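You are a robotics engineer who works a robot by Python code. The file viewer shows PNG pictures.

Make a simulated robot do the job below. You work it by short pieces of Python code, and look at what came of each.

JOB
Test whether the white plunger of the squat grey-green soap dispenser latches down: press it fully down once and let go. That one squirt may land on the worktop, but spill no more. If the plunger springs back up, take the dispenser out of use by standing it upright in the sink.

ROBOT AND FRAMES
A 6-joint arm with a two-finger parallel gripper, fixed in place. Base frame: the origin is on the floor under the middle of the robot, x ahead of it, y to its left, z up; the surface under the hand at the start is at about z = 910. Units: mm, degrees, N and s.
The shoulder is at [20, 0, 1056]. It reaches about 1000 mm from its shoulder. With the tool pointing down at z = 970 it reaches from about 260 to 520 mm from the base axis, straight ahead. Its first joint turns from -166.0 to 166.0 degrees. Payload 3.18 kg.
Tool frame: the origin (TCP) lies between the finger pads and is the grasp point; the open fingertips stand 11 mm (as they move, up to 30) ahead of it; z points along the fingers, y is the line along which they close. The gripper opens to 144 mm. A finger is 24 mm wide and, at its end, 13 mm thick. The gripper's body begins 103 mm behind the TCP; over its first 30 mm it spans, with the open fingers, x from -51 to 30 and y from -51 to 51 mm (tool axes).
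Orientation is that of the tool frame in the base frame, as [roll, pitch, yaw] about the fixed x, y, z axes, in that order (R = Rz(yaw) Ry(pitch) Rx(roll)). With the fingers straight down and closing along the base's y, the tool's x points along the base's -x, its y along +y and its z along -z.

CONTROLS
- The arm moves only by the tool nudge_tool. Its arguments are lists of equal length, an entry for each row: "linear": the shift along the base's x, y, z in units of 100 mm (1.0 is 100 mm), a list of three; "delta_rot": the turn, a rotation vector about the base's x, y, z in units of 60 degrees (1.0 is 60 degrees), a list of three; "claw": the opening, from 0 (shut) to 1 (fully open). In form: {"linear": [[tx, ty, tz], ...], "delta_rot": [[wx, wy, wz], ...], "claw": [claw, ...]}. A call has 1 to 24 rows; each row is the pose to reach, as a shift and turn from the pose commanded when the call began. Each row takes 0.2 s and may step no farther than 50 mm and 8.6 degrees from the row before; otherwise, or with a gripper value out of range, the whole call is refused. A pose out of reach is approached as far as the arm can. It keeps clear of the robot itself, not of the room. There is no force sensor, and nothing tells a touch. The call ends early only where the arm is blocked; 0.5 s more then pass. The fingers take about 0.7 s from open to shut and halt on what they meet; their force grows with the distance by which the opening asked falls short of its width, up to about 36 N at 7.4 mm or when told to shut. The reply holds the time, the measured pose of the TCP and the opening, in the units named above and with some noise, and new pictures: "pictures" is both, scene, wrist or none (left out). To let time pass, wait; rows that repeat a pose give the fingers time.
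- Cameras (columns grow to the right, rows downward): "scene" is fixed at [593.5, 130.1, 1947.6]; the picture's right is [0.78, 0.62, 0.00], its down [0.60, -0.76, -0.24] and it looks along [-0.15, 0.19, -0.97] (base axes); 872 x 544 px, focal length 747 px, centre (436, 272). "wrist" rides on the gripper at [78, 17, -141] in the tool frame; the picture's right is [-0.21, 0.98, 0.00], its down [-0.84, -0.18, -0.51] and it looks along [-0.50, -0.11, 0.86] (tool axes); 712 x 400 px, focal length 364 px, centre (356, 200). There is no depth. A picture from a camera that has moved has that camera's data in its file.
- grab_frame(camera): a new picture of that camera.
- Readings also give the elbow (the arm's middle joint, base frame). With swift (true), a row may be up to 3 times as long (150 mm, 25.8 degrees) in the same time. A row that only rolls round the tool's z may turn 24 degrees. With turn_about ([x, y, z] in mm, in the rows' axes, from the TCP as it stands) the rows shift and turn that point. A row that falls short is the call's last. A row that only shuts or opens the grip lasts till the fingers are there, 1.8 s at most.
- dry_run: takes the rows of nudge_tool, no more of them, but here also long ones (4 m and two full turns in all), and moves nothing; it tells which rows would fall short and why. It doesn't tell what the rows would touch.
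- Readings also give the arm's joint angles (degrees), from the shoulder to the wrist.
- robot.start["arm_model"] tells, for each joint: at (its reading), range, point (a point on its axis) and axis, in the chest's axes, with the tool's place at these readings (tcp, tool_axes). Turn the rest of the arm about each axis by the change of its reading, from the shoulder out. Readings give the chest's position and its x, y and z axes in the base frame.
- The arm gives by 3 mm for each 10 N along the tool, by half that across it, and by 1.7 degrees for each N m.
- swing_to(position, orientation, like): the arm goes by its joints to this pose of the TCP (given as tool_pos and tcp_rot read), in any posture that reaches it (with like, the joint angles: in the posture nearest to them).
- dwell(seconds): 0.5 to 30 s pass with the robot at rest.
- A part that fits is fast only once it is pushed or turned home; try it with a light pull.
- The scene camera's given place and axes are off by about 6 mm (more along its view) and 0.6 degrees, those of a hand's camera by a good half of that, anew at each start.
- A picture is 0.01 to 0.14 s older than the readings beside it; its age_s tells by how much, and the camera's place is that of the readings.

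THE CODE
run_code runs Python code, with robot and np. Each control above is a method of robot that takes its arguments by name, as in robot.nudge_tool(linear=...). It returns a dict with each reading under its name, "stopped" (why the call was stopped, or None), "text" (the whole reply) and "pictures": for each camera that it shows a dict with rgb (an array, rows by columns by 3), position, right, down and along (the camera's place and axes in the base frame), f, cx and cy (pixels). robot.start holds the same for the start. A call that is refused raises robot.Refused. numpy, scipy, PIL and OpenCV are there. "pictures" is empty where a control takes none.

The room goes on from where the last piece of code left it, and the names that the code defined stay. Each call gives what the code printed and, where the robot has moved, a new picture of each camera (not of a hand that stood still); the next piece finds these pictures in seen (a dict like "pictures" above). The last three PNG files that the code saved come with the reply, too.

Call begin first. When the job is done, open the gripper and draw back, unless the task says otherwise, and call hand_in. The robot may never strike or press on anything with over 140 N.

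Request:
begin()

```text
The code runs in /workdir/runs/start0.
clock: 0.0
tool_pos: [438.2, 26.2, 955.0]
tcp_rot: [180.0, 0.0, 179.9]
finger_gap: 143.9
joint angles: [-3.8, 16.1, 0.0, 116.8, 0.0, 47.1, 3.8]
elbow: [168.0, 12.0, 1425.7]
chest position: [0.9, -0.0, 1056.2]
chest axes: [[1.0, 0.0, 0.0], [0.0, 1.0, 0.0], [0.0, 0.0, 1.0]]
at 0 s; pictures: scene, wrist
```

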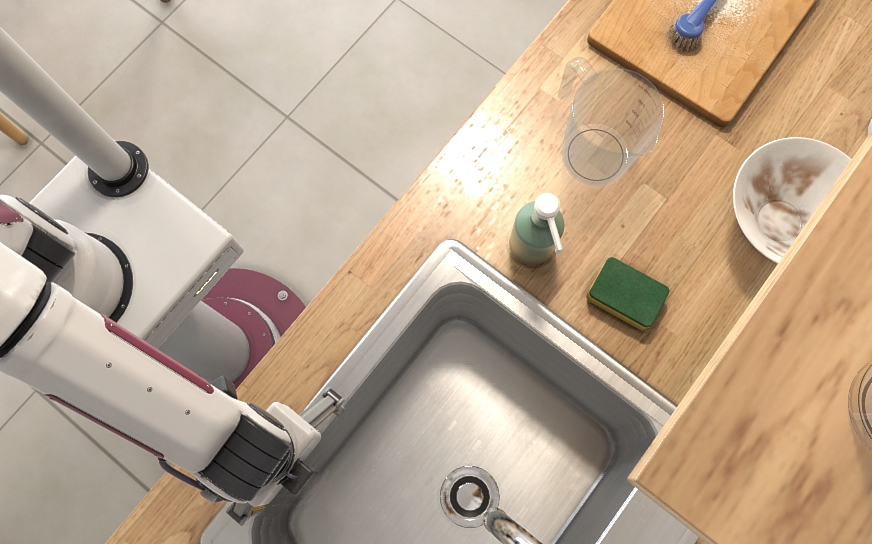

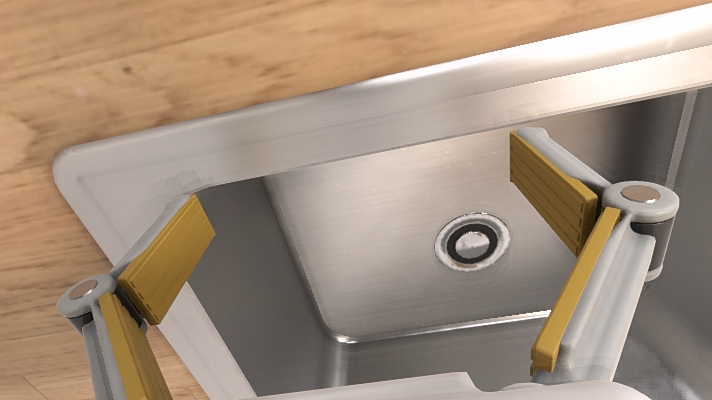

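```python
from PIL import Image
import cv2
s=robot.start
for k,v in s.items():
    if k!='pictures': print(k, v)
for c,p in s['pictures'].items():
    print(c,{k:v for k,v in p.items() if k!='rgb'})
def crop(p,x0,y0,x1,y1,sc,name):
    im=Image.fromarray(p['rgb'].astype(np.uint8)).crop((x0,y0,x1,y1)).resize(((x1-x0)*sc,(y1-y0)*sc),Image.LANCZOS); im.save(name)
def ray(p,u,v):
    d=np.array(p['along'])+np.array(p['right'])*(u-p['cx'])/p['f']+np.array(p['down'])*(v-p['cy'])/p['f']
    return np.array(p['position'],float),d/np.linalg.norm(d)
def onz(p,u,v,z):
    o,d=ray(p,u,v); return o+d*(z-o[2])/d[2]
def proj(p,P):
    q=np.array(P,float)-np.array(p['position']); w=q@np.array(p['along'])
    return np.array([p['cx']+p['f']*(q@np.array(p['right']))/w,p['cy']+p['f']*(q@np.array(p['down']))/w])
S=s['pictures']['scene']
crop(S,480,160,620,300,7,'a.png')
for n,(u,v,z) in dict(base=(532,244,910),top=(546,205,1060),corner=(450,240,912),drain=(470,496,750),sponge=(628,293,940),jug=(597,155,910),faucet=(500,522,1100)).items(): print(n,onz(S,u,v,z))
```

```text
stopped None
text clock: 0.0
tool_pos: [438.2, 26.2, 955.0]
tcp_rot: [180.0, 0.0, 179.9]
finger_gap: 143.9
joint angles: [-3.8, 16.1, 0.0, 116.8, 0.0, 47.1, 3.8]
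elbow: [168.0, 12.0, 1425.7]
chest position: [0.9, -0.0, 1056.2]
chest axes: [[1.0, 0.0, 0.0], [0.0, 1.0, 0.0], [0.0, 0.0, 1.0]]
clock 0.0
tool_pos [438.2, 26.2, 955.0]
tcp_rot [180.0, 0.0, 179.9]
finger_gap 143.9
joint angles [-3.8, 16.1, 0.0, 116.8, 0.0, 47.1, 3.8]
elbow [168.0, 12.0, 1425.7]
chest position [0.9, -0.0, 1056.2]
chest axes [[1.0, 0.0, 0.0], [0.0, 1.0, 0.0], [0.0, 0.0, 1.0]]
arm_model {'at': [-3.77, 16.13, 0.0, 116.76, -0.01, 47.09, 3.78], 'range': [[-164.0, 164.0], [-84.0, 118.0], [0.0, 0.0], [2.0, 147.0], [-164.0, 164.0], [-115.0, 55.0], [-172.0, 172.0]], 'point': [[20.0, 0.0, -168.4], [20.0, 0.0, 0.0], [52.7, 2.2, 113.4], [165.8, 9.6, 367.3], [270.5, 16.5, 322.1], [437.8, 27.5, 166.3], [437.8, 27.5, 96.3]], 'axis': [[0.0, 0.0, -1.0], [-0.0657, 0.9978, 0.0], [0.0, 0.0, 0.0], [-0.0657, 0.9978, 0.0], [0.731, 0.0481, -0.6806], [-0.0658, 0.9978, -0.0001], [0.0003, -0.0001, -1.0]], 'slides': [False, False, False, False, False, False, False], 'tcp': [437.9, 27.5, -99.7], 'tool_axes': [[-1.0, 0.0002, -0.0003], [0.0002, 1.0, -0.0001], [0.0003, -0.0001, -1.0]]}
scene {'position': array([ 593.5,  130.1, 1947.6]), 'right': array([0.7839, 0.6209, 0.    ]), 'down': array([ 0.6021, -0.7601, -0.2445]), 'along': array([-0.1518,  0.1916, -0.9697]), 'f': 747.3, 'cx': 436.0, 'cy': 272.0, 'age_s': 0.104}
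wrist {'position': array([ 359.6,   44.6, 1098.1]), 'right': array([2.097e-01, 9.777e-01, 2.000e-04]), 'down': array([ 0.8425, -0.1807,  0.5074]), 'along': array([ 0.4962, -0.1062, -0.8617]), 'f': 363.9, 'cx': 356.0, 'cy': 200.0, 'age_s': 0.091}
base [513.93277434 453.99729919 910.        ]
top [ 508.84504685  458.94624778 1060.        ]
corner [417.63413032 384.65188901 912.        ]
drain [667.38016445 120.92834159 750.        ]
sponge [662.13685041 470.3428479  940.        ]
jug [507.51967691 625.12953447 910.        ]
faucet [ 687.61884998  122.43634503 1100.        ]
at 0 s; pictures: a.png
```

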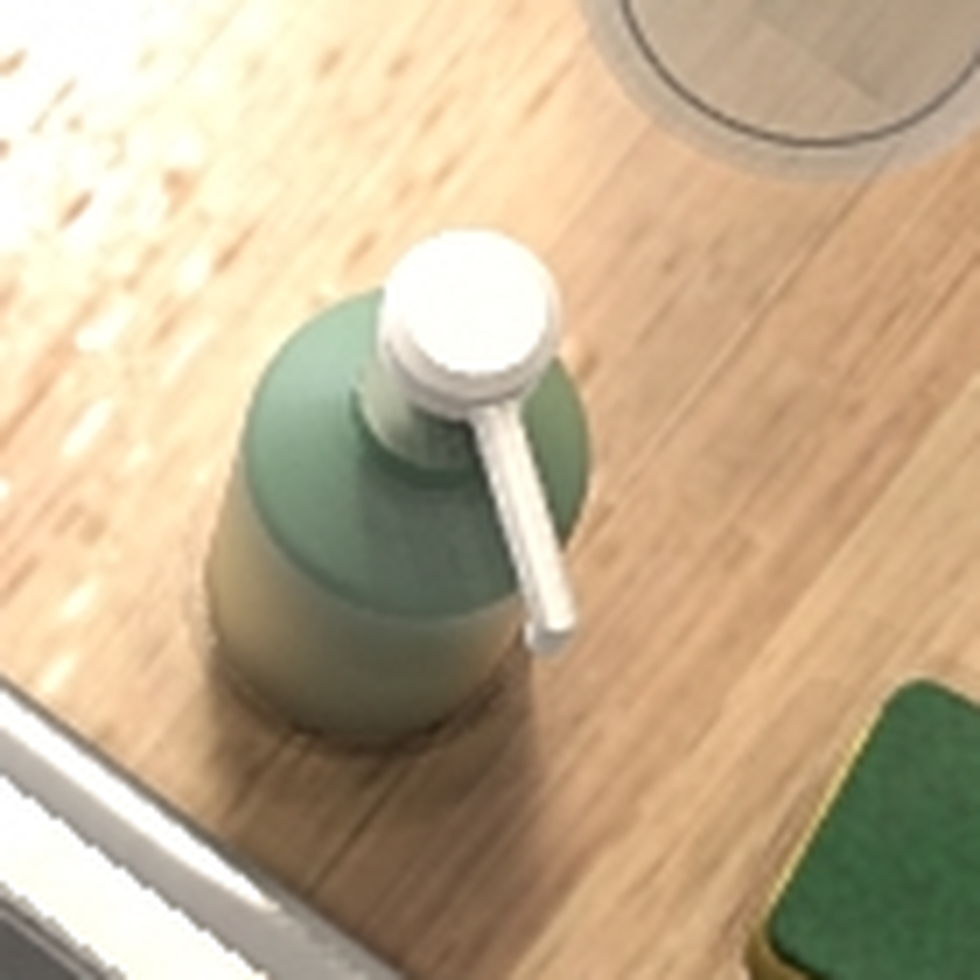

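```python
from scipy.spatial.transform import Rotation as Rot
from scipy.optimize import least_squares
W=s['pictures']['wrist']
def tri(obs):
    A=np.zeros((3,3));b=np.zeros(3);rs=[]
    for p,u,v in obs:
        o,d=ray(p,u,v);M=np.eye(3)-np.outer(d,d);A+=M;b+=M@o;rs.append((o,M))
    P=np.linalg.solve(A,b)
    return P.round(1),[round(float(np.linalg.norm(M@(P-o))),1) for o,M in rs]
print('drain',tri([(S,470,496),(W,472,242)]))
for z in (1350,1450,1550): print('shelf',z,onz(S,630,480,z),onz(S,872,135,z),onz(S,705,543,z))
for uv in [(450,240),(675,408),(205,535),(455,283),(630,400),(650,440),(570,0),(110,540),(400,200)]: print(uv,onz(S,*uv,912))
for uv in [(455,318),(612,450),(300,520),(560,540)]: print('floor',uv,onz(S,*uv,750))
AM=s['arm_model'];CH=np.array([0.9,0,1056.2])
def fk(q,pts=False):
    R=np.eye(3);t=np.zeros(3);out=[]
    for i in range(7):
        a=np.array(AM['axis'][i]);p=np.array(AM['point'][i])
        out.append(R@p+t+CH)
        if np.linalg.norm(a)<.1: continue
        Ri=Rot.from_rotvec(a/np.linalg.norm(a)*np.radians(q[i]-AM['at'][i])).as_matrix()
        t=R@(p-Ri@p)+t;R=R@Ri
    P=R@np.array(AM['tcp'])+t+CH;Rt=R@np.array(AM['tool_axes']).T
    return (P,Rt,np.array(out)) if pts else (P,Rt)
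idx=[0,1,3,4,5,6]
lo=np.array([AM['range'][i][0] for i in idx]);hi=np.array([AM['range'][i][1] for i in idx])
def ik(P,R,q0):
    def full(x):
        q=np.zeros(7);q[idx]=x;return q
    def f(x):
        p,r=fk(full(x));return np.r_[p-P,Rot.from_matrix(r@R.T).as_rotvec()*300]
    r=least_squares(f,np.clip(np.array(q0)[idx],lo+.1,hi-.1),bounds=(lo,hi))
    return full(r.x).round(1),round(float(np.linalg.norm(r.fun)),1)
def Rtool(az,el,roll=0):
    # z points along azimuth az, el degrees below horizontal; roll 0: camera below/near side, 180: camera on top/far side
    a=np.radians(az);e=np.radians(el)
    z=np.array([np.cos(a)*np.cos(e),np.sin(a)*np.cos(e),-np.sin(e)]);y=np.array([-np.sin(a),np.cos(a),0]);x=np.cross(y,z)
    return np.c_[x,y,z]@Rot.from_euler('z',roll,degrees=True).as_matrix()
q0=s['joint angles']
for P,az,el in [((514,454,1070),42,90),((514,454,1070),42,75),((514,454,1070),42,60),((514,454,1070),42,45),((514,454,1070),42,20),((514,454,980),42,60),((514,454,980),42,45),((514,454,980),42,70),((600,220,820),20,70),((600,220,820),20,60),((550,220,820),22,70),((550,220,820),22,80)]:
    print(P,az,el,ik(np.array(P),Rtool(az,el),[-40,40,0,80,0,30,0]))
```

```text
drain (array([667.4, 125.5, 725.7]), [5.0, 5.0])
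shelf 1350 [ 719.77858485  211.4250273  1350.        ] [ 719.60893391  578.00476891 1350.        ] [ 790.40250244  208.84472277 1350.        ]
shelf 1450 [ 698.64763022  197.81642166 1450.        ] [ 698.506368   503.0541717 1450.       ] [ 757.45362318  195.667895   1450.        ]
shelf 1550 [ 677.51667559  184.20781602 1550.        ] [ 677.40380208  428.10357449 1550.        ] [ 724.50474392  182.49106723 1550.        ]
(450, 240) [417.63413032 384.65188901 912.        ]
(675, 408) [806.38042969 387.26055314 912.        ]
(205, 535) [ 414.76306564 -132.6215989   912.        ]
(455, 283) [462.61957158 338.85654818 912.        ]
(630, 400) [752.00773444 357.97975811 912.        ]
(650, 440) [803.75858152 330.74445441 912.        ]
(570, 0) [322.5933892  811.62854211 912.        ]
(110, 540) [ 321.38534448 -214.50139131  912.        ]
(400, 200) [322.51860337 387.23401279 912.        ]
floor (455, 318) [478.20057066 325.41109585 750.        ]
floor (612, 450) [798.82224415 312.75919986 750.        ]
floor (300, 520) [485.63458274 -67.79559661 750.        ]
floor (560, 540) [813.45316372 155.05809046 750.        ]
(514, 454, 1070) 42 90 (array([-42.6,  32.3,   0. ,  77.5,  -0. ,  55. ,   0.6]), 92.0)
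(514, 454, 1070) 42 75 (array([-42.7,  32.3,   0. ,  73.8,  -0.2,  55. ,   0.8]), 23.9)
(514, 454, 1070) 42 60 (array([-42.8,  26.7,   0. ,  85.3,  -0.6,  38.1,   1.2]), 0.0)
(514, 454, 1070) 42 45 (array([-42.9,  21.3,   0. , 101.6,  -3. ,  12.1,   3.5]), 0.0)
(514, 454, 1070) 42 20 (array([-43. ,  22.5,   0. , 120.2,   1.8, -32.6,  -1.1]), 0.0)
(514, 454, 980) 42 60 (array([-42.8,  31.7,   0. ,  93.1,  -0.9,  25.2,   1.5]), 0.0)
(514, 454, 980) 42 45 (array([-42.9,  28.5,   0. , 107.6,  30.3,  -1.2, -29.6]), 0.0)
(514, 454, 980) 42 70 (array([-42.7,  36.2,   0. ,  81.3,  -0.4,  42.5,   1. ]), 0.0)
(600, 220, 820) 20 70 (array([-20.9,  43.1,   0. , 100.2,  -1.1,  16.6,   1.9]), 0.0)
(600, 220, 820) 20 60 (array([-21. ,  41.5,   0. , 109.4,  30.4,  -1. , -29.5]), 0.0)
(550, 220, 820) 22 70 (array([-22.7,  38.8,   0. , 110.3,  -1.2,  10.9,   1.8]), 0.0)
(550, 220, 820) 22 80 (array([-22.6,  41.7,   0. , 100.5,  -0.2,  27.8,   0.8]), 0.0)
at 0 s; pictures: none, as the robot has not moved
```

```python
cmdP=np.array([438.2,26.2,955.0]);cmdR=Rot.from_euler('xyz',[180,0,179.9],degrees=True).as_matrix();claw=1.0
last=s
def rows_to(wps,step=30,astep=6,c=None):
    L=[];D=[];P=cmdP.copy();R=cmdR.copy()
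    for P1,R1 in wps:
        P1=np.array(P1,float);R1=R if R1 is None else R1
        rv=Rot.from_matrix(R1@R.T).as_rotvec()
        n=max(1,int(np.ceil(max(np.linalg.norm(P1-P)/step,np.degrees(np.linalg.norm(rv))/astep))))
        for i in range(1,n+1):
            L.append((P+(P1-P)*i/n,Rot.from_rotvec(rv*i/n).as_matrix()@R))
        P=P1;R=R1
    return L
def args(L,c):
    return dict(linear=[((p-cmdP)/100).tolist() for p,r in L],delta_rot=[(np.degrees(Rot.from_matrix(r@cmdR.T).as_rotvec())/60).tolist() for p,r in L],claw=[float(c)]*len(L))
def show(r):
    print({k:r[k] for k in ('clock','tool_pos','tcp_rot','finger_gap','joint angles','stopped')})
def go(wps,step=30,astep=6,c=None,pics='none',dry=False,quiet=False):
    global cmdP,cmdR,claw,last
    c=claw if c is None else c
    L=rows_to(wps,step,astep)
    if dry:
        print(robot.dry_run(**args(L[:24],c))['text']);return
    while L:
        part,L=L[:24],L[24:]
        kw={} if (pics=='none' or L) else dict(pictures=pics)
        r=robot.nudge_tool(**args(part,c),**kw);last=r;claw=c
        if r['stopped']:
            print('STOPPED',r['text']);cmdP=np.array(r['tool_pos']);cmdR=Rot.from_euler('xyz',r['tcp_rot'],degrees=True).as_matrix();return r
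        cmdP,cmdR=part[-1]
    if not quiet: show(r)
    return r
wp=[((438,26,1000),None),((450,100,1090),Rtool(12,68)),((420,250,1100),Rtool(32,65)),((420,368,1090),Rtool(42,65))]
go(wp,dry=True)
```

```text
every row is in reach
at 0 s; pictures: scene, wrist
```

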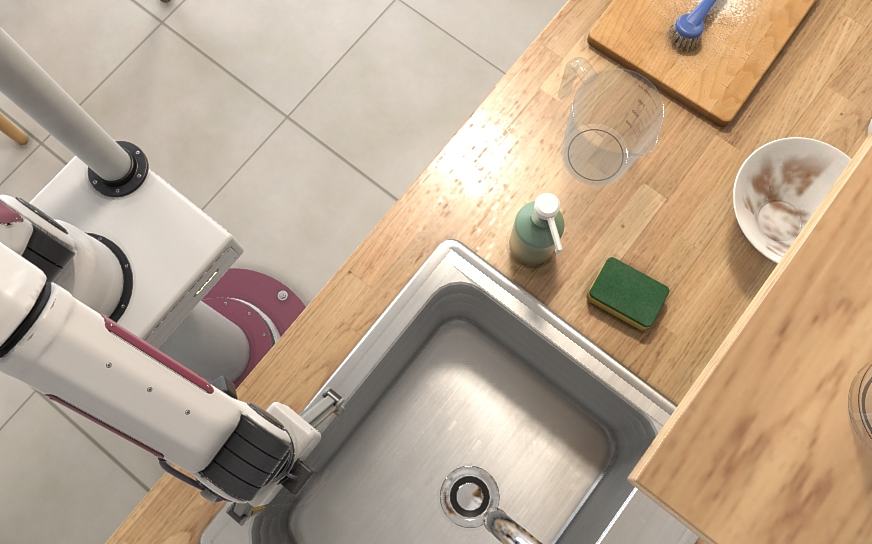

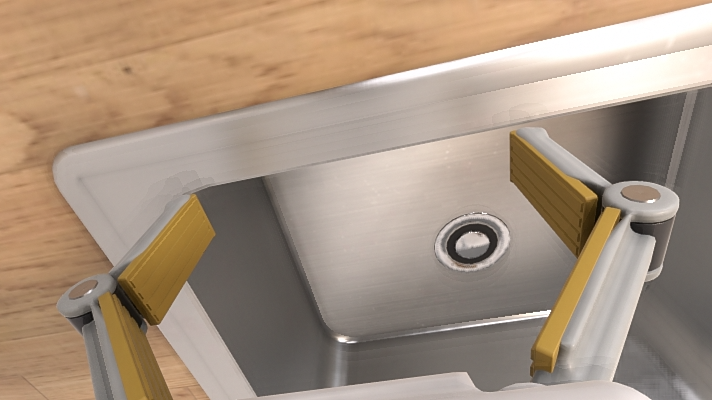

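```python
r=go(wp[:2],pics='both');V0=r['pictures']
Image.fromarray(V0['wrist']['rgb'].astype(np.uint8)).save('v0.png')
r=go(wp[2:],pics='both');V1=r['pictures']
```

```text
{'clock': 1.9, 'tool_pos': [450.0, 102.5, 1092.3], 'tcp_rot': [179.9, 21.9, -168.1], 'finger_gap': 143.6, 'joint angles': [-13.6, -2.1, 0.0, 118.0, -0.9, 42.2, 2.2], 'stopped': None}
{'clock': 4.6, 'tool_pos': [420.3, 370.4, 1092.5], 'tcp_rot': [-179.9, 24.9, -138.0], 'finger_gap': 143.6, 'joint angles': [-42.9, 10.6, 0.0, 103.3, -0.6, 41.3, 1.2], 'stopped': None}
at 5 s; pictures: scene, wrist, v0.png
```

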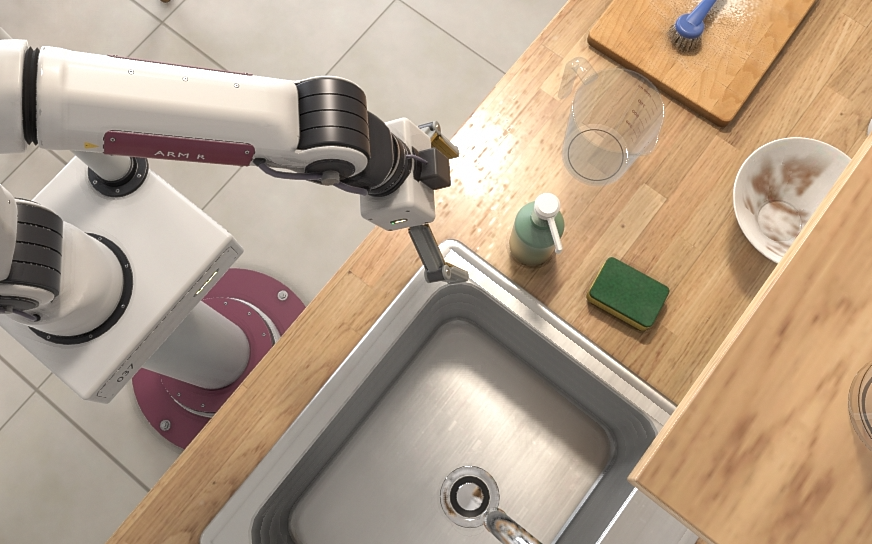

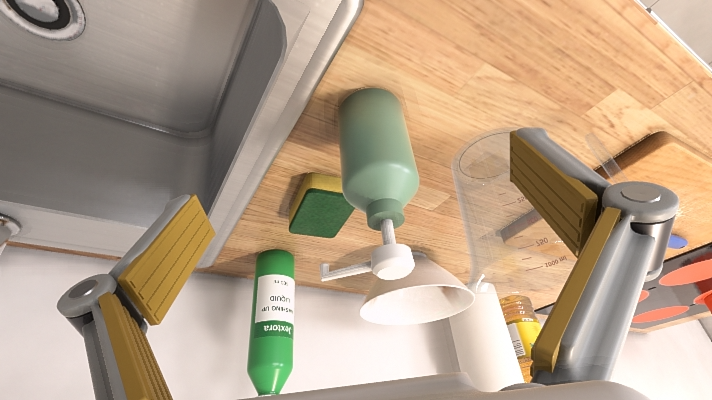

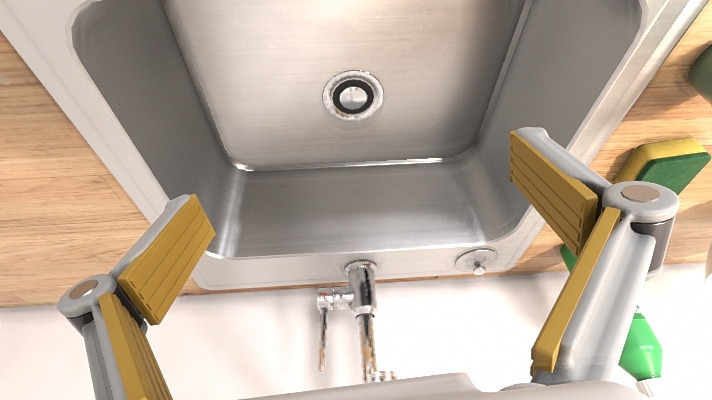

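```python
W1=V1['wrist'];W0=V0['wrist']
crop(W1,300,70,450,300,5,'a.png')
print({k:v for k,v in W1.items() if k!='rgb'})
print('drain',tri([(W,472,242),(W0,353,96)]),tri([(W,472,242),(W0,353,96),(S,470,496)]))
print('nozzle',tri([(S,559,249),(W1,324,275)]))
print('head',tri([(S,547.5,203.5),(W1,393,268)]))
```

```text
{'position': array([ 311. ,  294.2, 1186.9]), 'right': array([-0.5151,  0.8528,  0.0862]), 'down': array([0.5297, 0.2377, 0.8141]), 'along': array([ 0.6738,  0.4651, -0.5743]), 'f': 363.9, 'cx': 356.0, 'cy': 200.0, 'age_s': 0.089}
drain (array([649.6, 125.6, 745.5]), [0.1, 0.1]) (array([667.4, 126.2, 723.6]), [4.4, 1.9, 5.7])
nozzle (array([ 555.2,  422.4, 1064.6]), [1.2, 1.2])
head (array([ 509.9,  457.8, 1072.7]), [0.9, 0.9])
at 5 s; pictures: a.png
```

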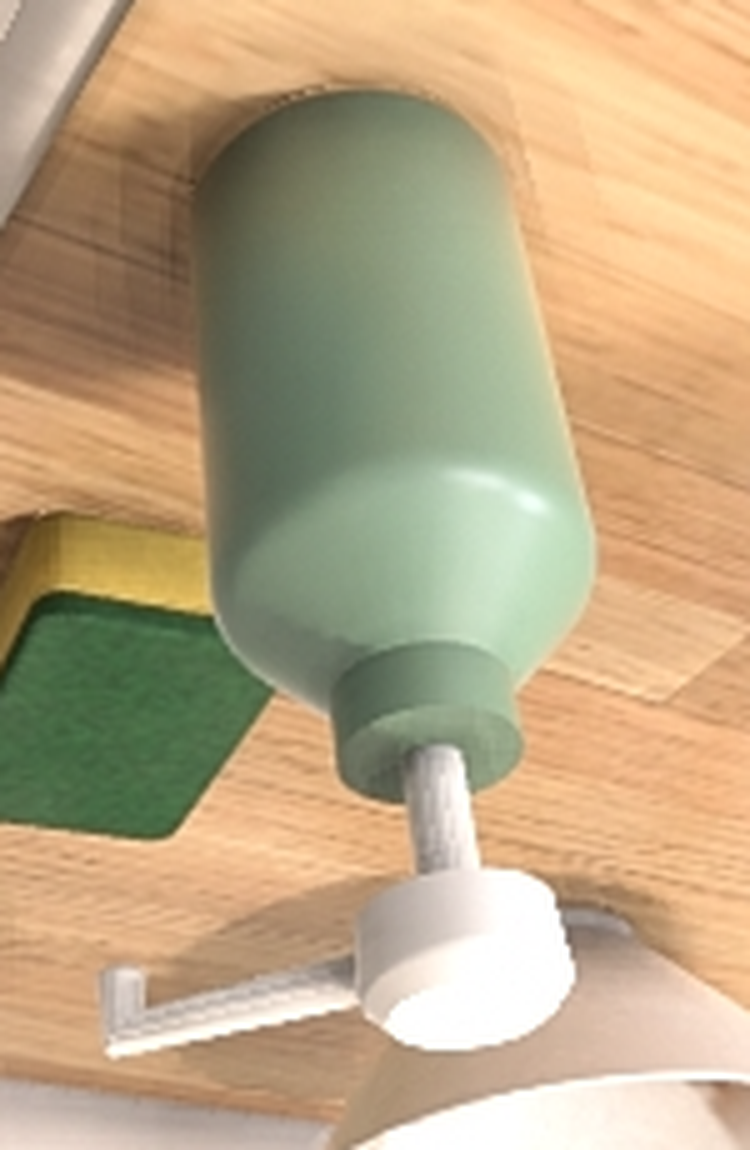

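```python
wa=[((480,330,1080),Rtool(70,60))]
wb=[((420,368,1090),Rtool(42,65)),((385,420,1040),Rtool(25,55))]
go(wa,dry=True)
r=go(wa);robot.dwell(seconds=0.5);W2=robot.grab_frame(camera='wrist')['pictures']['wrist']
go(wb,dry=True)
r=go(wb);robot.dwell(seconds=0.5);W3=robot.grab_frame(camera='wrist')['pictures']['wrist']
def sv(p,n): Image.fromarray(p['rgb'].astype(np.uint8)).save(n)
sv(W2,'w2.png')
```

```text
every row is in reach
{'clock': 6.1, 'tool_pos': [479.0, 331.3, 1082.6], 'tcp_rot': [180.0, 29.9, -110.1], 'finger_gap': 143.6, 'joint angles': [-26.5, 15.6, 0.0, 100.3, 28.9, 45.2, -60.5], 'stopped': None}
every row is in reach
{'clock': 8.8, 'tool_pos': [385.5, 420.6, 1041.1], 'tcp_rot': [-179.7, 34.8, -154.8], 'finger_gap': 143.6, 'joint angles': [-57.5, 13.8, 0.0, 112.9, -39.8, 29.0, 63.7], 'stopped': None}
at 9 s; pictures: scene, wrist, w2.png
```

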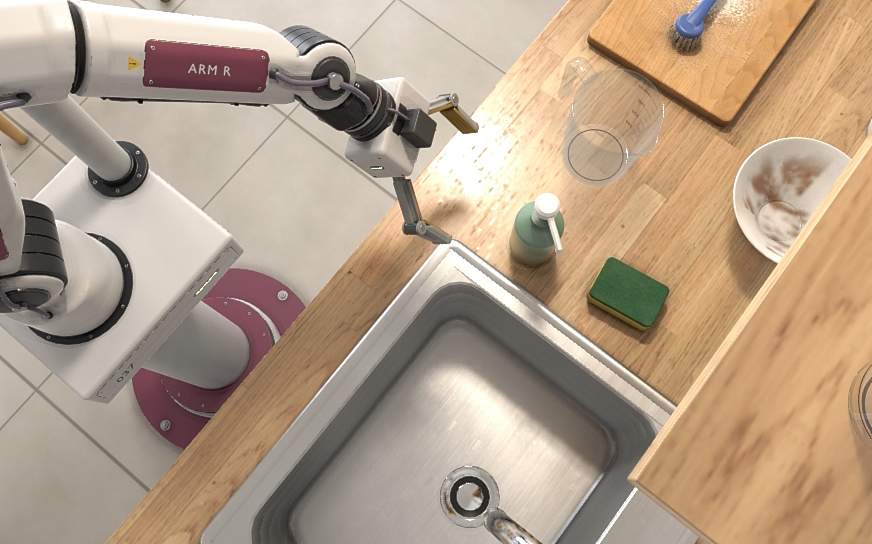

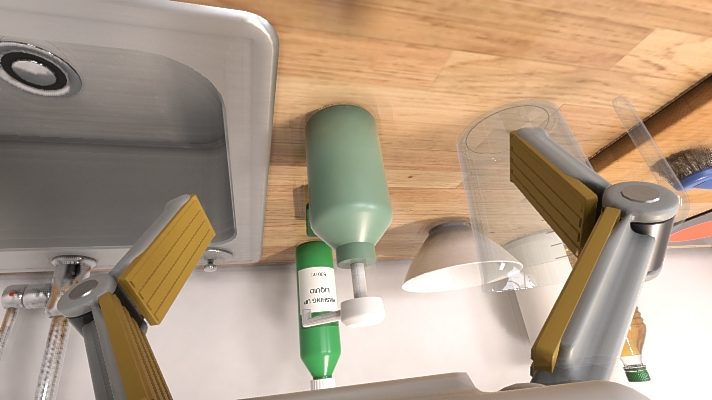

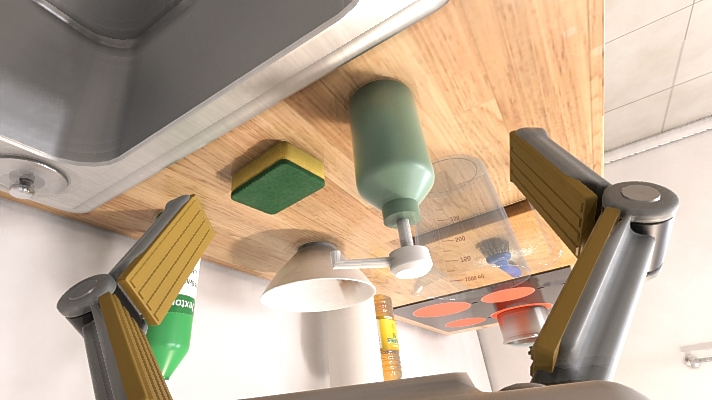

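```python
crop(W2,320,180,450,300,8,'a.png');crop(W3,290,220,420,340,8,'b.png')
```

```text
at 9 s; pictures: a.png, b.png
```

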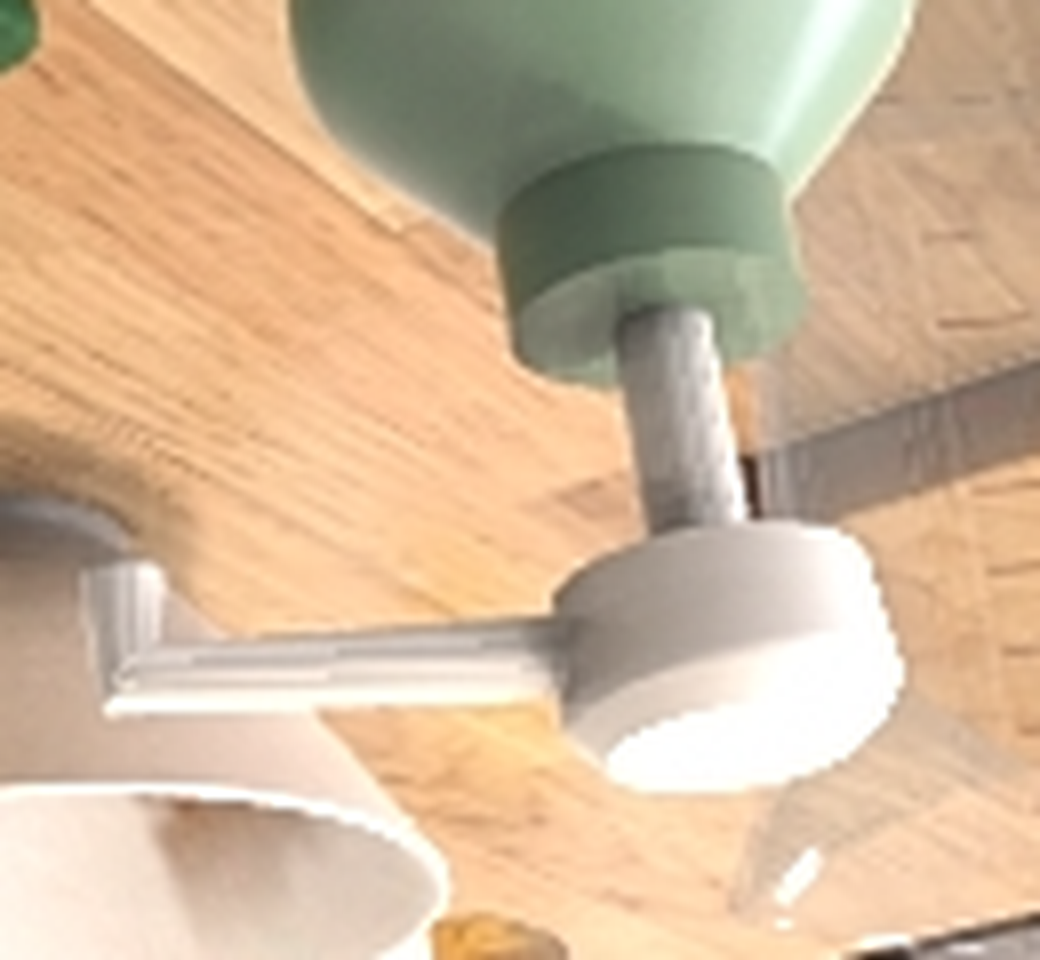

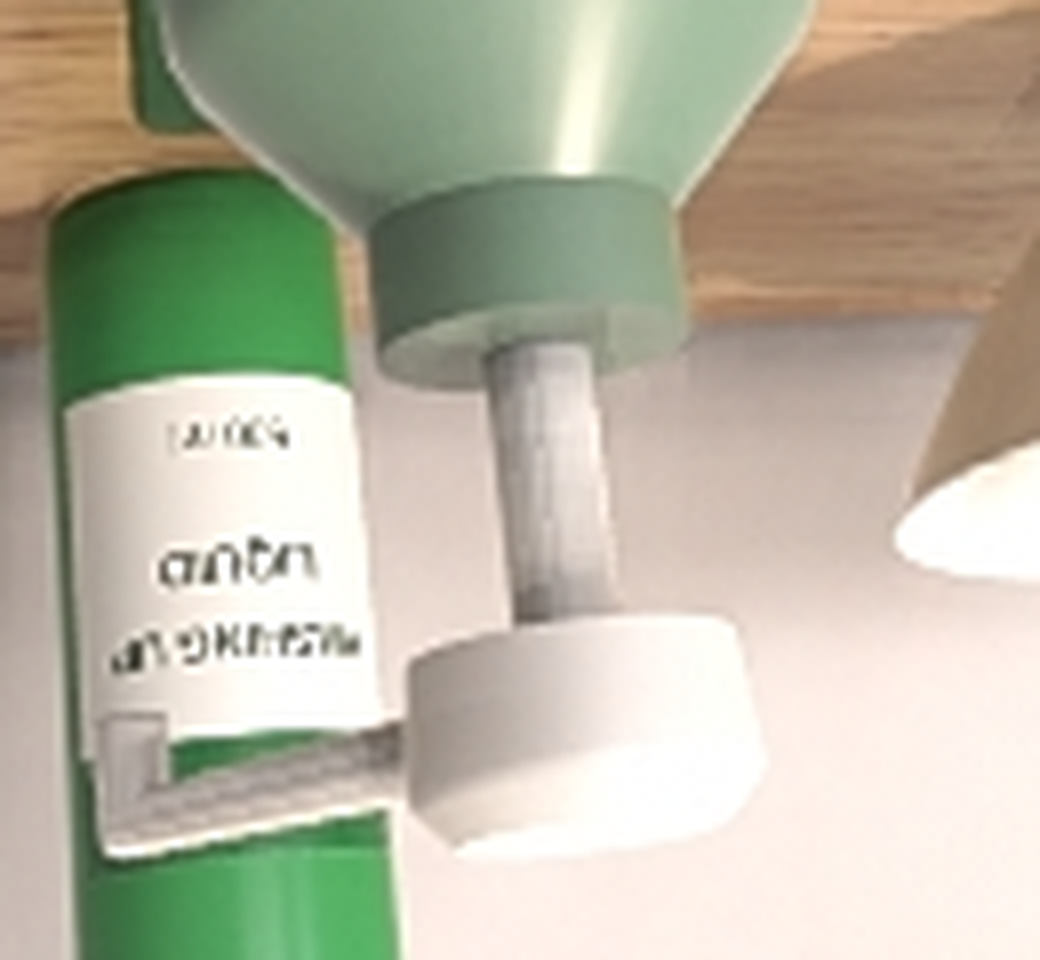

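```python
def c1(x,y): return (W1,300+x/5-.5,70+y/5-.5)
def c2(x,y): return (W2,320+x/8-.5,180+y/8-.5)
def c3(x,y): return (W3,290+x/8-.5,220+y/8-.5)
print('collar top',tri([c1(431,754),c2(660,319),c3(535,349)]))
print('head top',tri([c1(470,1010),c2(742,742),c3(592,838)]))
print('nozzle',tri([c1(122,972),c2(122,572),c3(133,718)]))
def overlay(p,C,rings,box,sc,name,extra=[]):
    x0,y0,x1,y1=box
    im=np.array(Image.fromarray(p['rgb'].astype(np.uint8)).crop(box).resize(((x1-x0)*sc,(y1-y0)*sc),Image.LANCZOS))
    for z,rr in rings:
        pts=np.array([(proj(p,(C[0]+rr*np.cos(t),C[1]+rr*np.sin(t),z))+.5-[x0,y0])*sc for t in np.linspace(0,2*np.pi,60)])
        cv2.polylines(im,[pts.round().astype(np.int32)],True,(255,0,0),1,cv2.LINE_AA)
    for P in extra:
        cv2.drawMarker(im,tuple(int(a) for a in ((proj(p,P)+.5-[x0,y0])*sc).round()),(0,0,255),cv2.MARKER_CROSS,14,1)
    if name: Image.fromarray(im).save(name)
    return im
```

```text
collar top (array([ 501.9,  451.9, 1038.5]), [1.8, 1.5, 0.3])
head top (array([ 501.7,  451.5, 1082.3]), [1.8, 1.3, 0.6])
nozzle (array([ 545.9,  418.8, 1061.9]), [1.8, 1.5, 0.3])
at 9 s; pictures: none, as the robot has not moved
```

```python
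C=(502,452)
rings=[(912,31),(1005,31),(1026,14),(1038.5,14),(1066,15),(1078,15),(1082,11)]
a=overlay(W1,C,rings,(300,70,450,300),4,None);b=overlay(W2,C,rings,(310,65,460,295),4,None);c=overlay(W3,C,rings,(285,100,435,330),4,None)
Image.fromarray(np.hstack([a,b,c])).save('a.png')
```

```text
at 9 s; pictures: a.png
```

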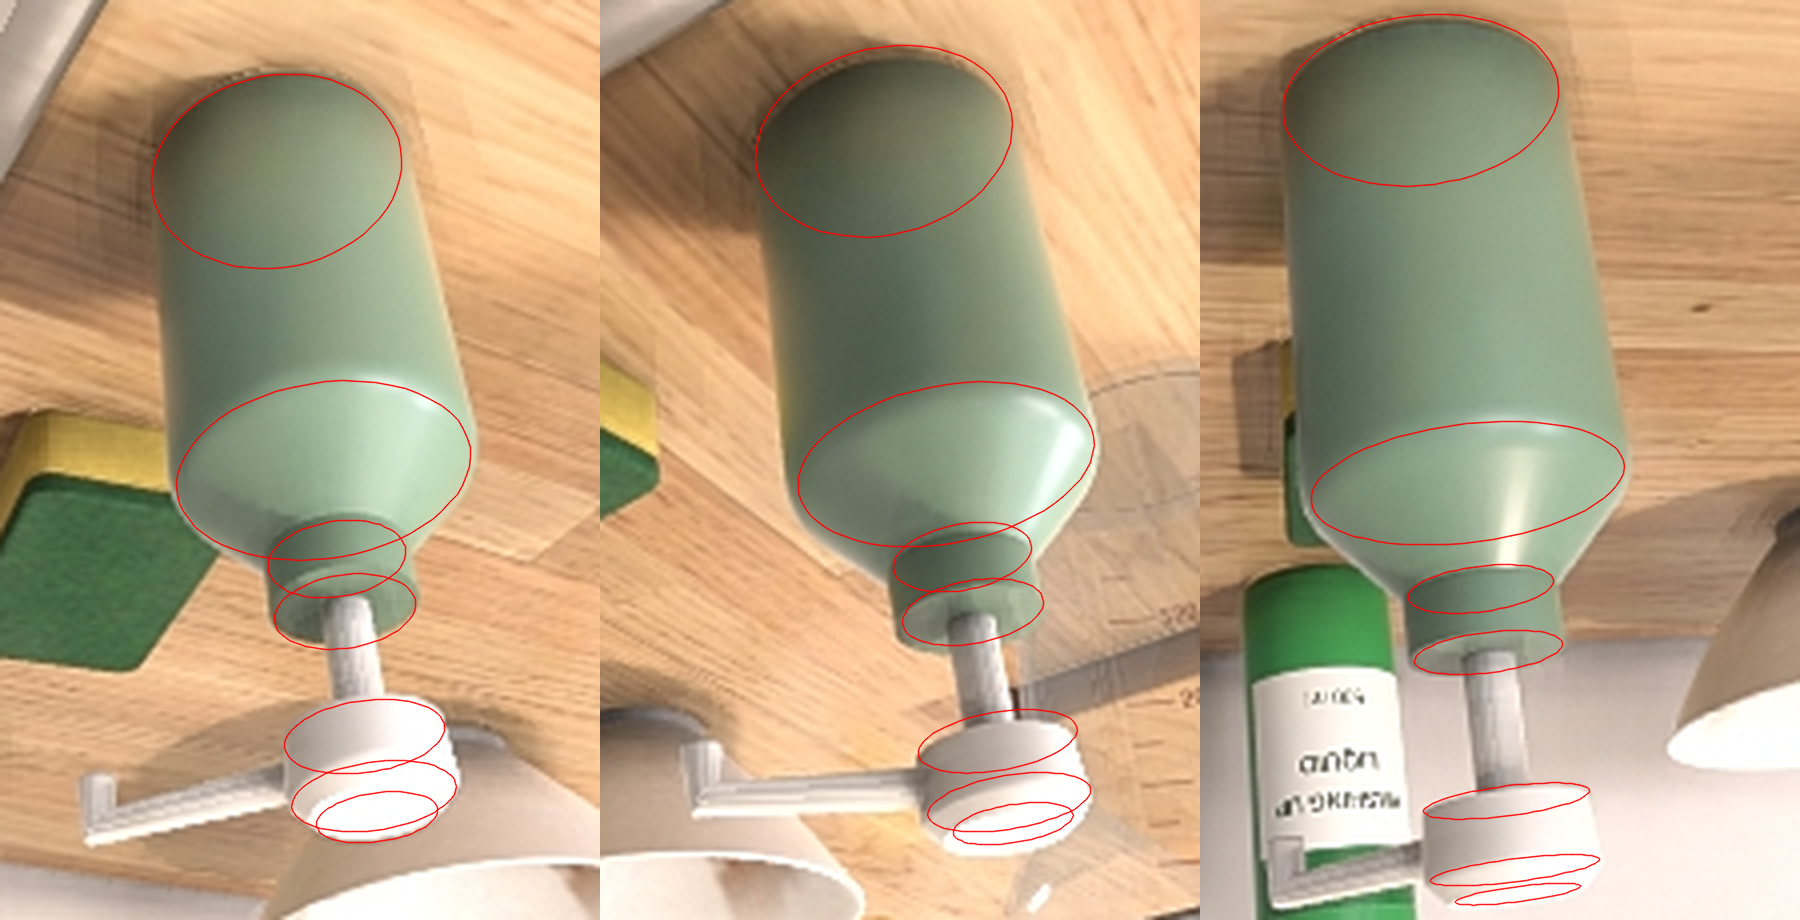

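```python
for el in (64,66,68,70):
    print(el,[ik(np.array([502,450,z]),Rtool(42,el),[-40,40,0,80,0,30,0]) for z in (1135,1080)])
wp=[((400,400,1110),Rtool(36,60)),((455,408,1140),Rtool(42,65))]
go(wp,dry=True)
r=go(wp)
r=go([(cmdP,None)]*4,c=0.0)
robot.dwell(seconds=0.5);W4=robot.grab_frame(camera='wrist')['pictures']['wrist']
```

```text
64 [(array([-43.3,  25.5,   0. ,  74.5,  -0.7,  54. ,   1.6]), 0.0), (array([-43.3,  26.7,   0. ,  81.9,  -0.8,  45.4,   1.8]), 0.0)]
66 [(array([-43.3,  25.9,   0. ,  74. ,  -0.6,  55. ,   1.5]), 6.5), (array([-43.3,  27.9,   0. ,  79.3,  -0.7,  48.8,   1.6]), 0.0)]
68 [(array([-43.3,  25.9,   0. ,  74.5,  -0.6,  55. ,   1.5]), 15.6), (array([-43.3,  29.1,   0. ,  76.7,  -0.6,  52.2,   1.6]), 0.0)]
70 [(array([-43.3,  25.9,   0. ,  75.1,  -0.5,  55. ,   1.4]), 24.7), (array([-43.3,  30.2,   0. ,  74.6,  -0.5,  55. ,   1.5]), 1.8)]
every row is in reach
{'clock': 11.1, 'tool_pos': [455.0, 408.5, 1140.2], 'tcp_rot': [179.7, 25.1, -138.1], 'finger_gap': 144.0, 'joint angles': [-43.4, 16.4, 0.0, 87.2, -0.7, 51.4, 1.8], 'stopped': None}
{'clock': 13.6, 'tool_pos': [454.0, 408.4, 1140.8], 'tcp_rot': [179.9, 25.1, -138.2], 'finger_gap': 0.2, 'joint angles': [-43.5, 16.3, 0.0, 87.2, -0.7, 51.4, 1.9], 'stopped': None}
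at 14 s; pictures: scene, wrist
```

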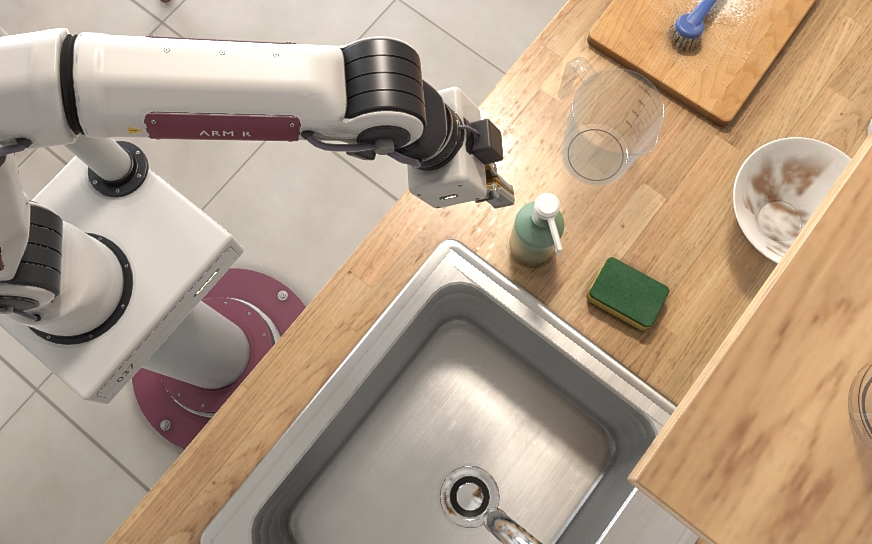

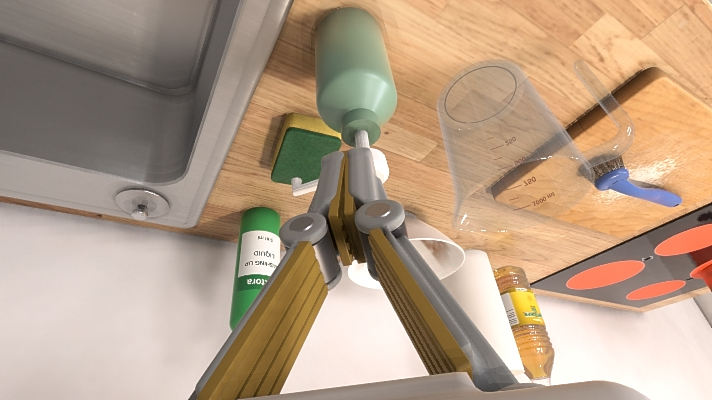

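```python
def pose(r): return np.array(r['tool_pos']),Rot.from_euler('xyz',r['tcp_rot'],degrees=True).as_matrix()
g=robot.grab_frame(camera='wrist');W4=g['pictures']['wrist'];print(g['text'])
P,R=pose(g if 'tool_pos' in g else last)
print(R.T@(W4['position']-P))
ex=[P+R@np.array([12,y,z]) for y in (-13,0,13) for z in (20,30)]
im=overlay(W4,C,rings,(290,100,410,240),8,'a.png',ex)
for e in ex: print(proj(W4,e))
```

```text
taken
[  77.47031022   16.27805318 -141.05756279]
[324.31316041 155.14063073]
[325.78898352 147.13987168]
[350.81742317 149.88948652]
[351.047353   142.07767971]
[377.7429204  144.55488544]
[376.68797364 136.93887834]
at 14 s; pictures: a.png
```

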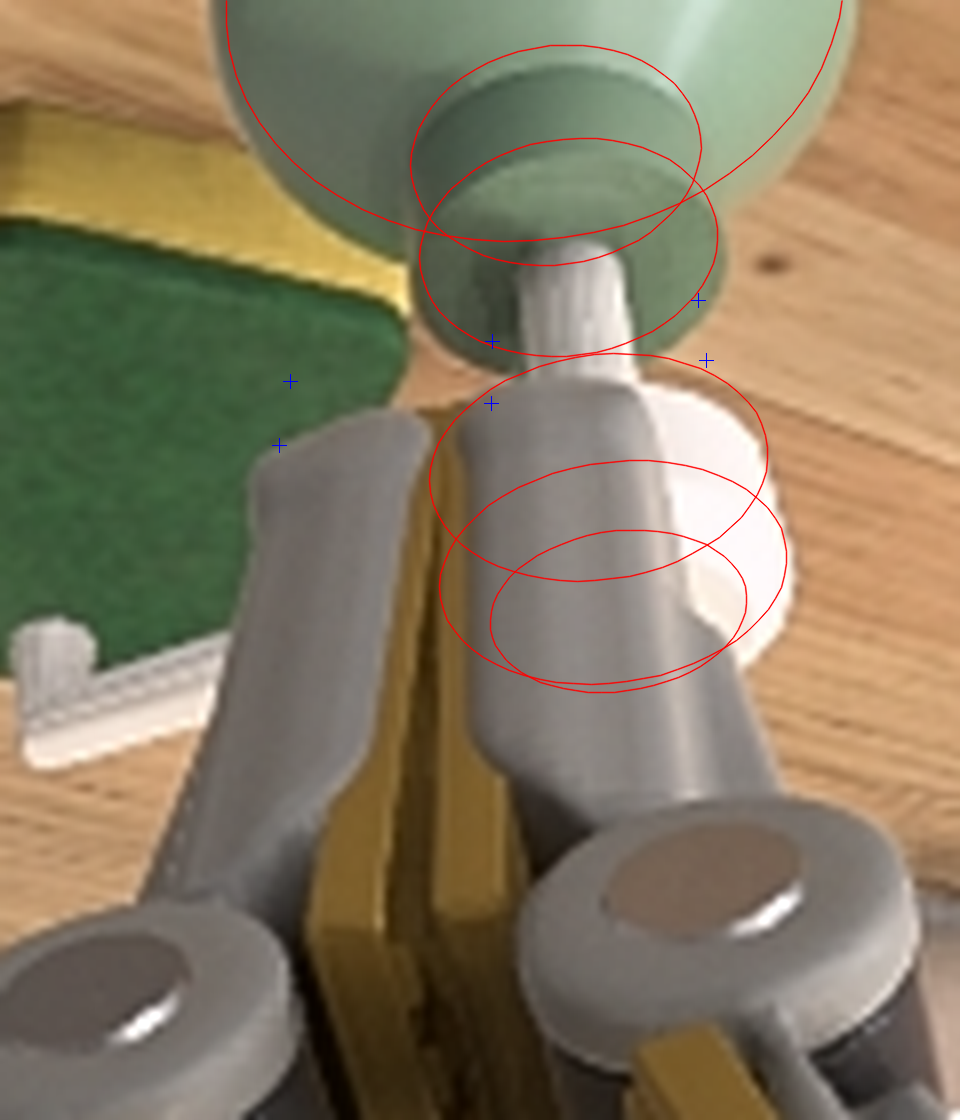

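```python
def c4(x,y): return (W4,290+x/8-.5,100+y/8-.5)
crop(W1,0,0,110,60,8,'a.png');crop(W3,0,30,110,110,8,'b.png')
a=np.array(Image.fromarray(W['rgb'].astype(np.uint8)).crop((422,200,522,285)).resize((800,680),Image.LANCZOS))
b=np.array(Image.fromarray(W0['rgb'].astype(np.uint8)).crop((303,55,403,140)).resize((800,680),Image.LANCZOS))
Image.fromarray(np.hstack([a,b])).save('c.png')
# worktop feature matches
sift=cv2.SIFT_create(contrastThreshold=0.01)
def rect(p,z=910,x0=320,y0=250,n=(600,700),sc=1.2):
    X,Y=np.meshgrid(x0+np.arange(n[0])/sc,y0+np.arange(n[1])/sc)
    q=np.dstack([X,Y,np.full_like(X,z)])-p['position'];w=q@p['along']
    u=p['cx']+p['f']*(q@p['right'])/w;v=p['cy']+p['f']*(q@p['down'])/w
    u[w<=0]=-1
    return cv2.remap(p['rgb'].astype(np.uint8),u.astype(np.float32),v.astype(np.float32),cv2.INTER_CUBIC),u,v
```

```text
at 14 s; pictures: a.png, b.png, c.png
```

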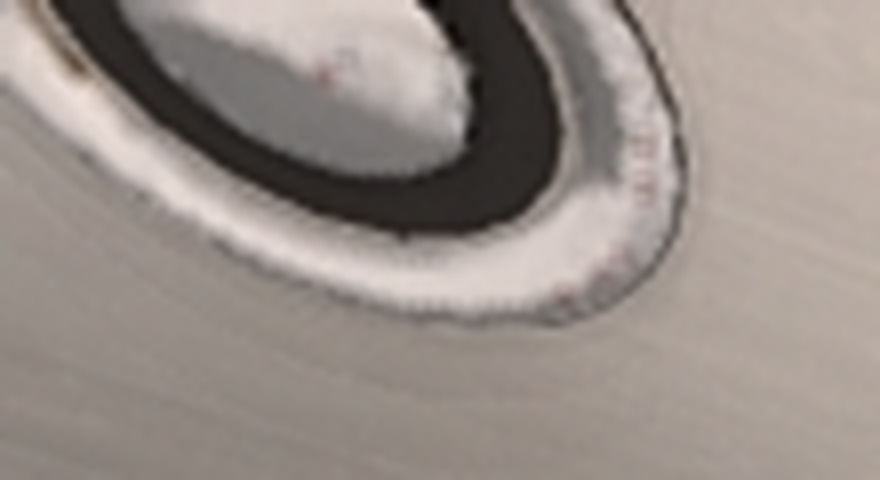

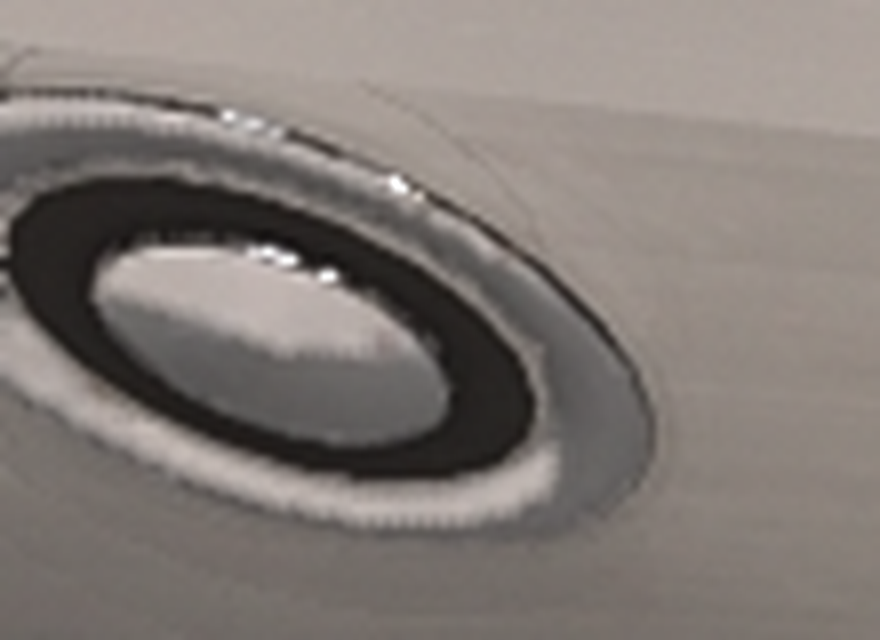

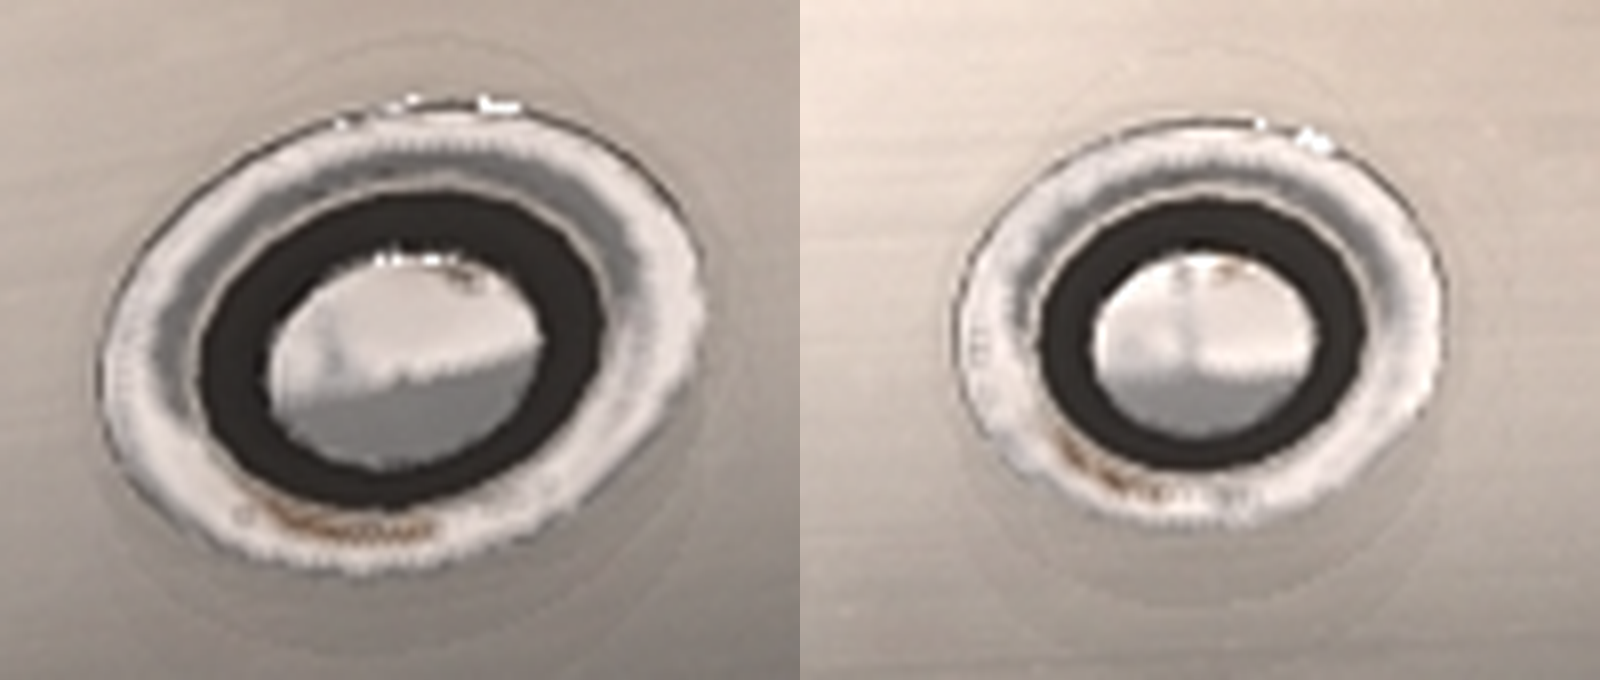

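```python
views=[W,W0,W1,W2,W3,W4,S]
def vi(p): return [i for i,v in enumerate(views) if v is p][0]
feats={'drain':[(W,422+402/8-.5,200+350/8-.5),(W0,303+403/8-.5,55+335/8-.5),(W3,280/8-.5,30+330/8-.5),(S,469.5,495.5)],
'collar':[c1(431,754),c2(660,319),c3(535,349),c4(570,268)],
'head':[c1(470,1010),c2(742,742),c3(592,838),(S,480+474/7-.5,160+300/7-.5)],
'nozzle':[c1(122,972),c2(122,572),c3(133,718),c4(52,648)]}
# wood grain
rs=[rect(v) for v in views]
kd=[sift.detectAndCompute(cv2.cvtColor(r_[0],cv2.COLOR_RGB2GRAY),None) for r_ in rs]
pairs=[]
for i in range(2,7):
    for j in range(i+1,7):
        (k1,d1),(k2,d2)=kd[i],kd[j]
        m=[a for a,b in cv2.BFMatcher().knnMatch(d1,d2,k=2) if a.distance<.8*b.distance and np.hypot(*(np.array(k1[a.queryIdx].pt)-k2[a.trainIdx].pt))<14 and k1[a.queryIdx].size<14]
        for a in m:
            o=[]
            for n,k in((i,k1[a.queryIdx]),(j,k2[a.trainIdx])):
                x,y=k.pt;o.append((n,float(cv2.getRectSubPix(rs[n][1].astype(np.float32),(1,1),(x,y))[0,0]),float(cv2.getRectSubPix(rs[n][2].astype(np.float32),(1,1),(x,y))[0,0])))
            pairs.append(o)
        print(i,j,len(m),end='; ')
def corr(p,e):
    Rc=np.c_[p['right'],p['down'],p['along']];R2=Rc@Rot.from_rotvec(np.radians(e[3:])).as_matrix()
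    q=dict(p);q['position']=p['position']+Rc@e[:3];q['right'],q['down'],q['along']=R2.T;return q
names=list(feats);P4,R4=P,R
def unpack(x):
    vs=[corr(v,x[:6]+x[13+6*i:19+6*i]) for i,v in enumerate(views[:6])]+[corr(S,x[6:12])]
    return vs,x[12],x[49:].reshape(-1,3)
def res(x):
    vs,zt,Ps=unpack(x);o=[x[:3]/3,x[3:6]/.35,x[6:9]/6,x[9:12]/.6,[(zt-910)/3],(x[13:49].reshape(6,6)/[.5,.5,.5,.12,.12,.12]).ravel()]
    for n,Pp in zip(names,Ps):
        for p,u,v in feats[n]: o.append((proj(vs[vi(p)],Pp)-[u,v])/.6)
    for a,b in pairs: o.append((onz(vs[a[0]],a[1],a[2],zt)-onz(vs[b[0]],b[1],b[2],zt))[:2]/1.2)
    for u,v in [(290+440/8-.5,100+420/8-.5),(290+410/8-.5,100+925/8-.5)]:
        oo,d=ray(vs[5],u,v);oo=R4.T@(oo-P4);d=R4.T@d;o.append([(oo+d*(11-oo[0])/d[0])[1]/.5])
    return np.concatenate(o)
x0=np.r_[np.zeros(12),910,np.zeros(36),np.array([tri(feats[n])[0] for n in names]).ravel()]
sol=least_squares(res,x0,loss='soft_l1');X=sol.x
print();print(X[:6].round(2),X[6:12].round(2),X[12]);vs,zt,Ps=unpack(X);print(dict(zip(names,Ps.round(1).tolist())),np.median(np.abs(sol.fun)))
oo,d=ray(vs[5],290+440/8-.5,100+408/8-.5);oo=R4.T@(oo-P4);d=R4.T@d
for xt in (6,8,10,12): print((oo+d*(xt-oo[0])/d[0]).round(1))
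```

```text
2 3 292; 2 4 310; 2 5 585; 2 6 11; 3 4 199; 3 5 194; 3 6 165; 4 5 226; 4 6 45; 5 6 247; 
[ 4.68 -1.53  4.12 -0.05 -0.12 -0.11] [ 7.03 -1.9  33.79  0.48 -0.72 -0.26] 914.9524686036634
{'drain': [649.6, 131.5, 746.7], 'collar': [498.2, 453.0, 1038.5], 'head': [498.3, 453.1, 1081.2], 'nozzle': [541.7, 420.9, 1061.5]} 0.15537864202106752
[ 6.  -1.9 44.3]
[ 8.  -1.2 39.4]
[10.  -0.6 34.4]
[12.  -0.  29.4]
at 14 s; pictures: none, as the robot has not moved
```

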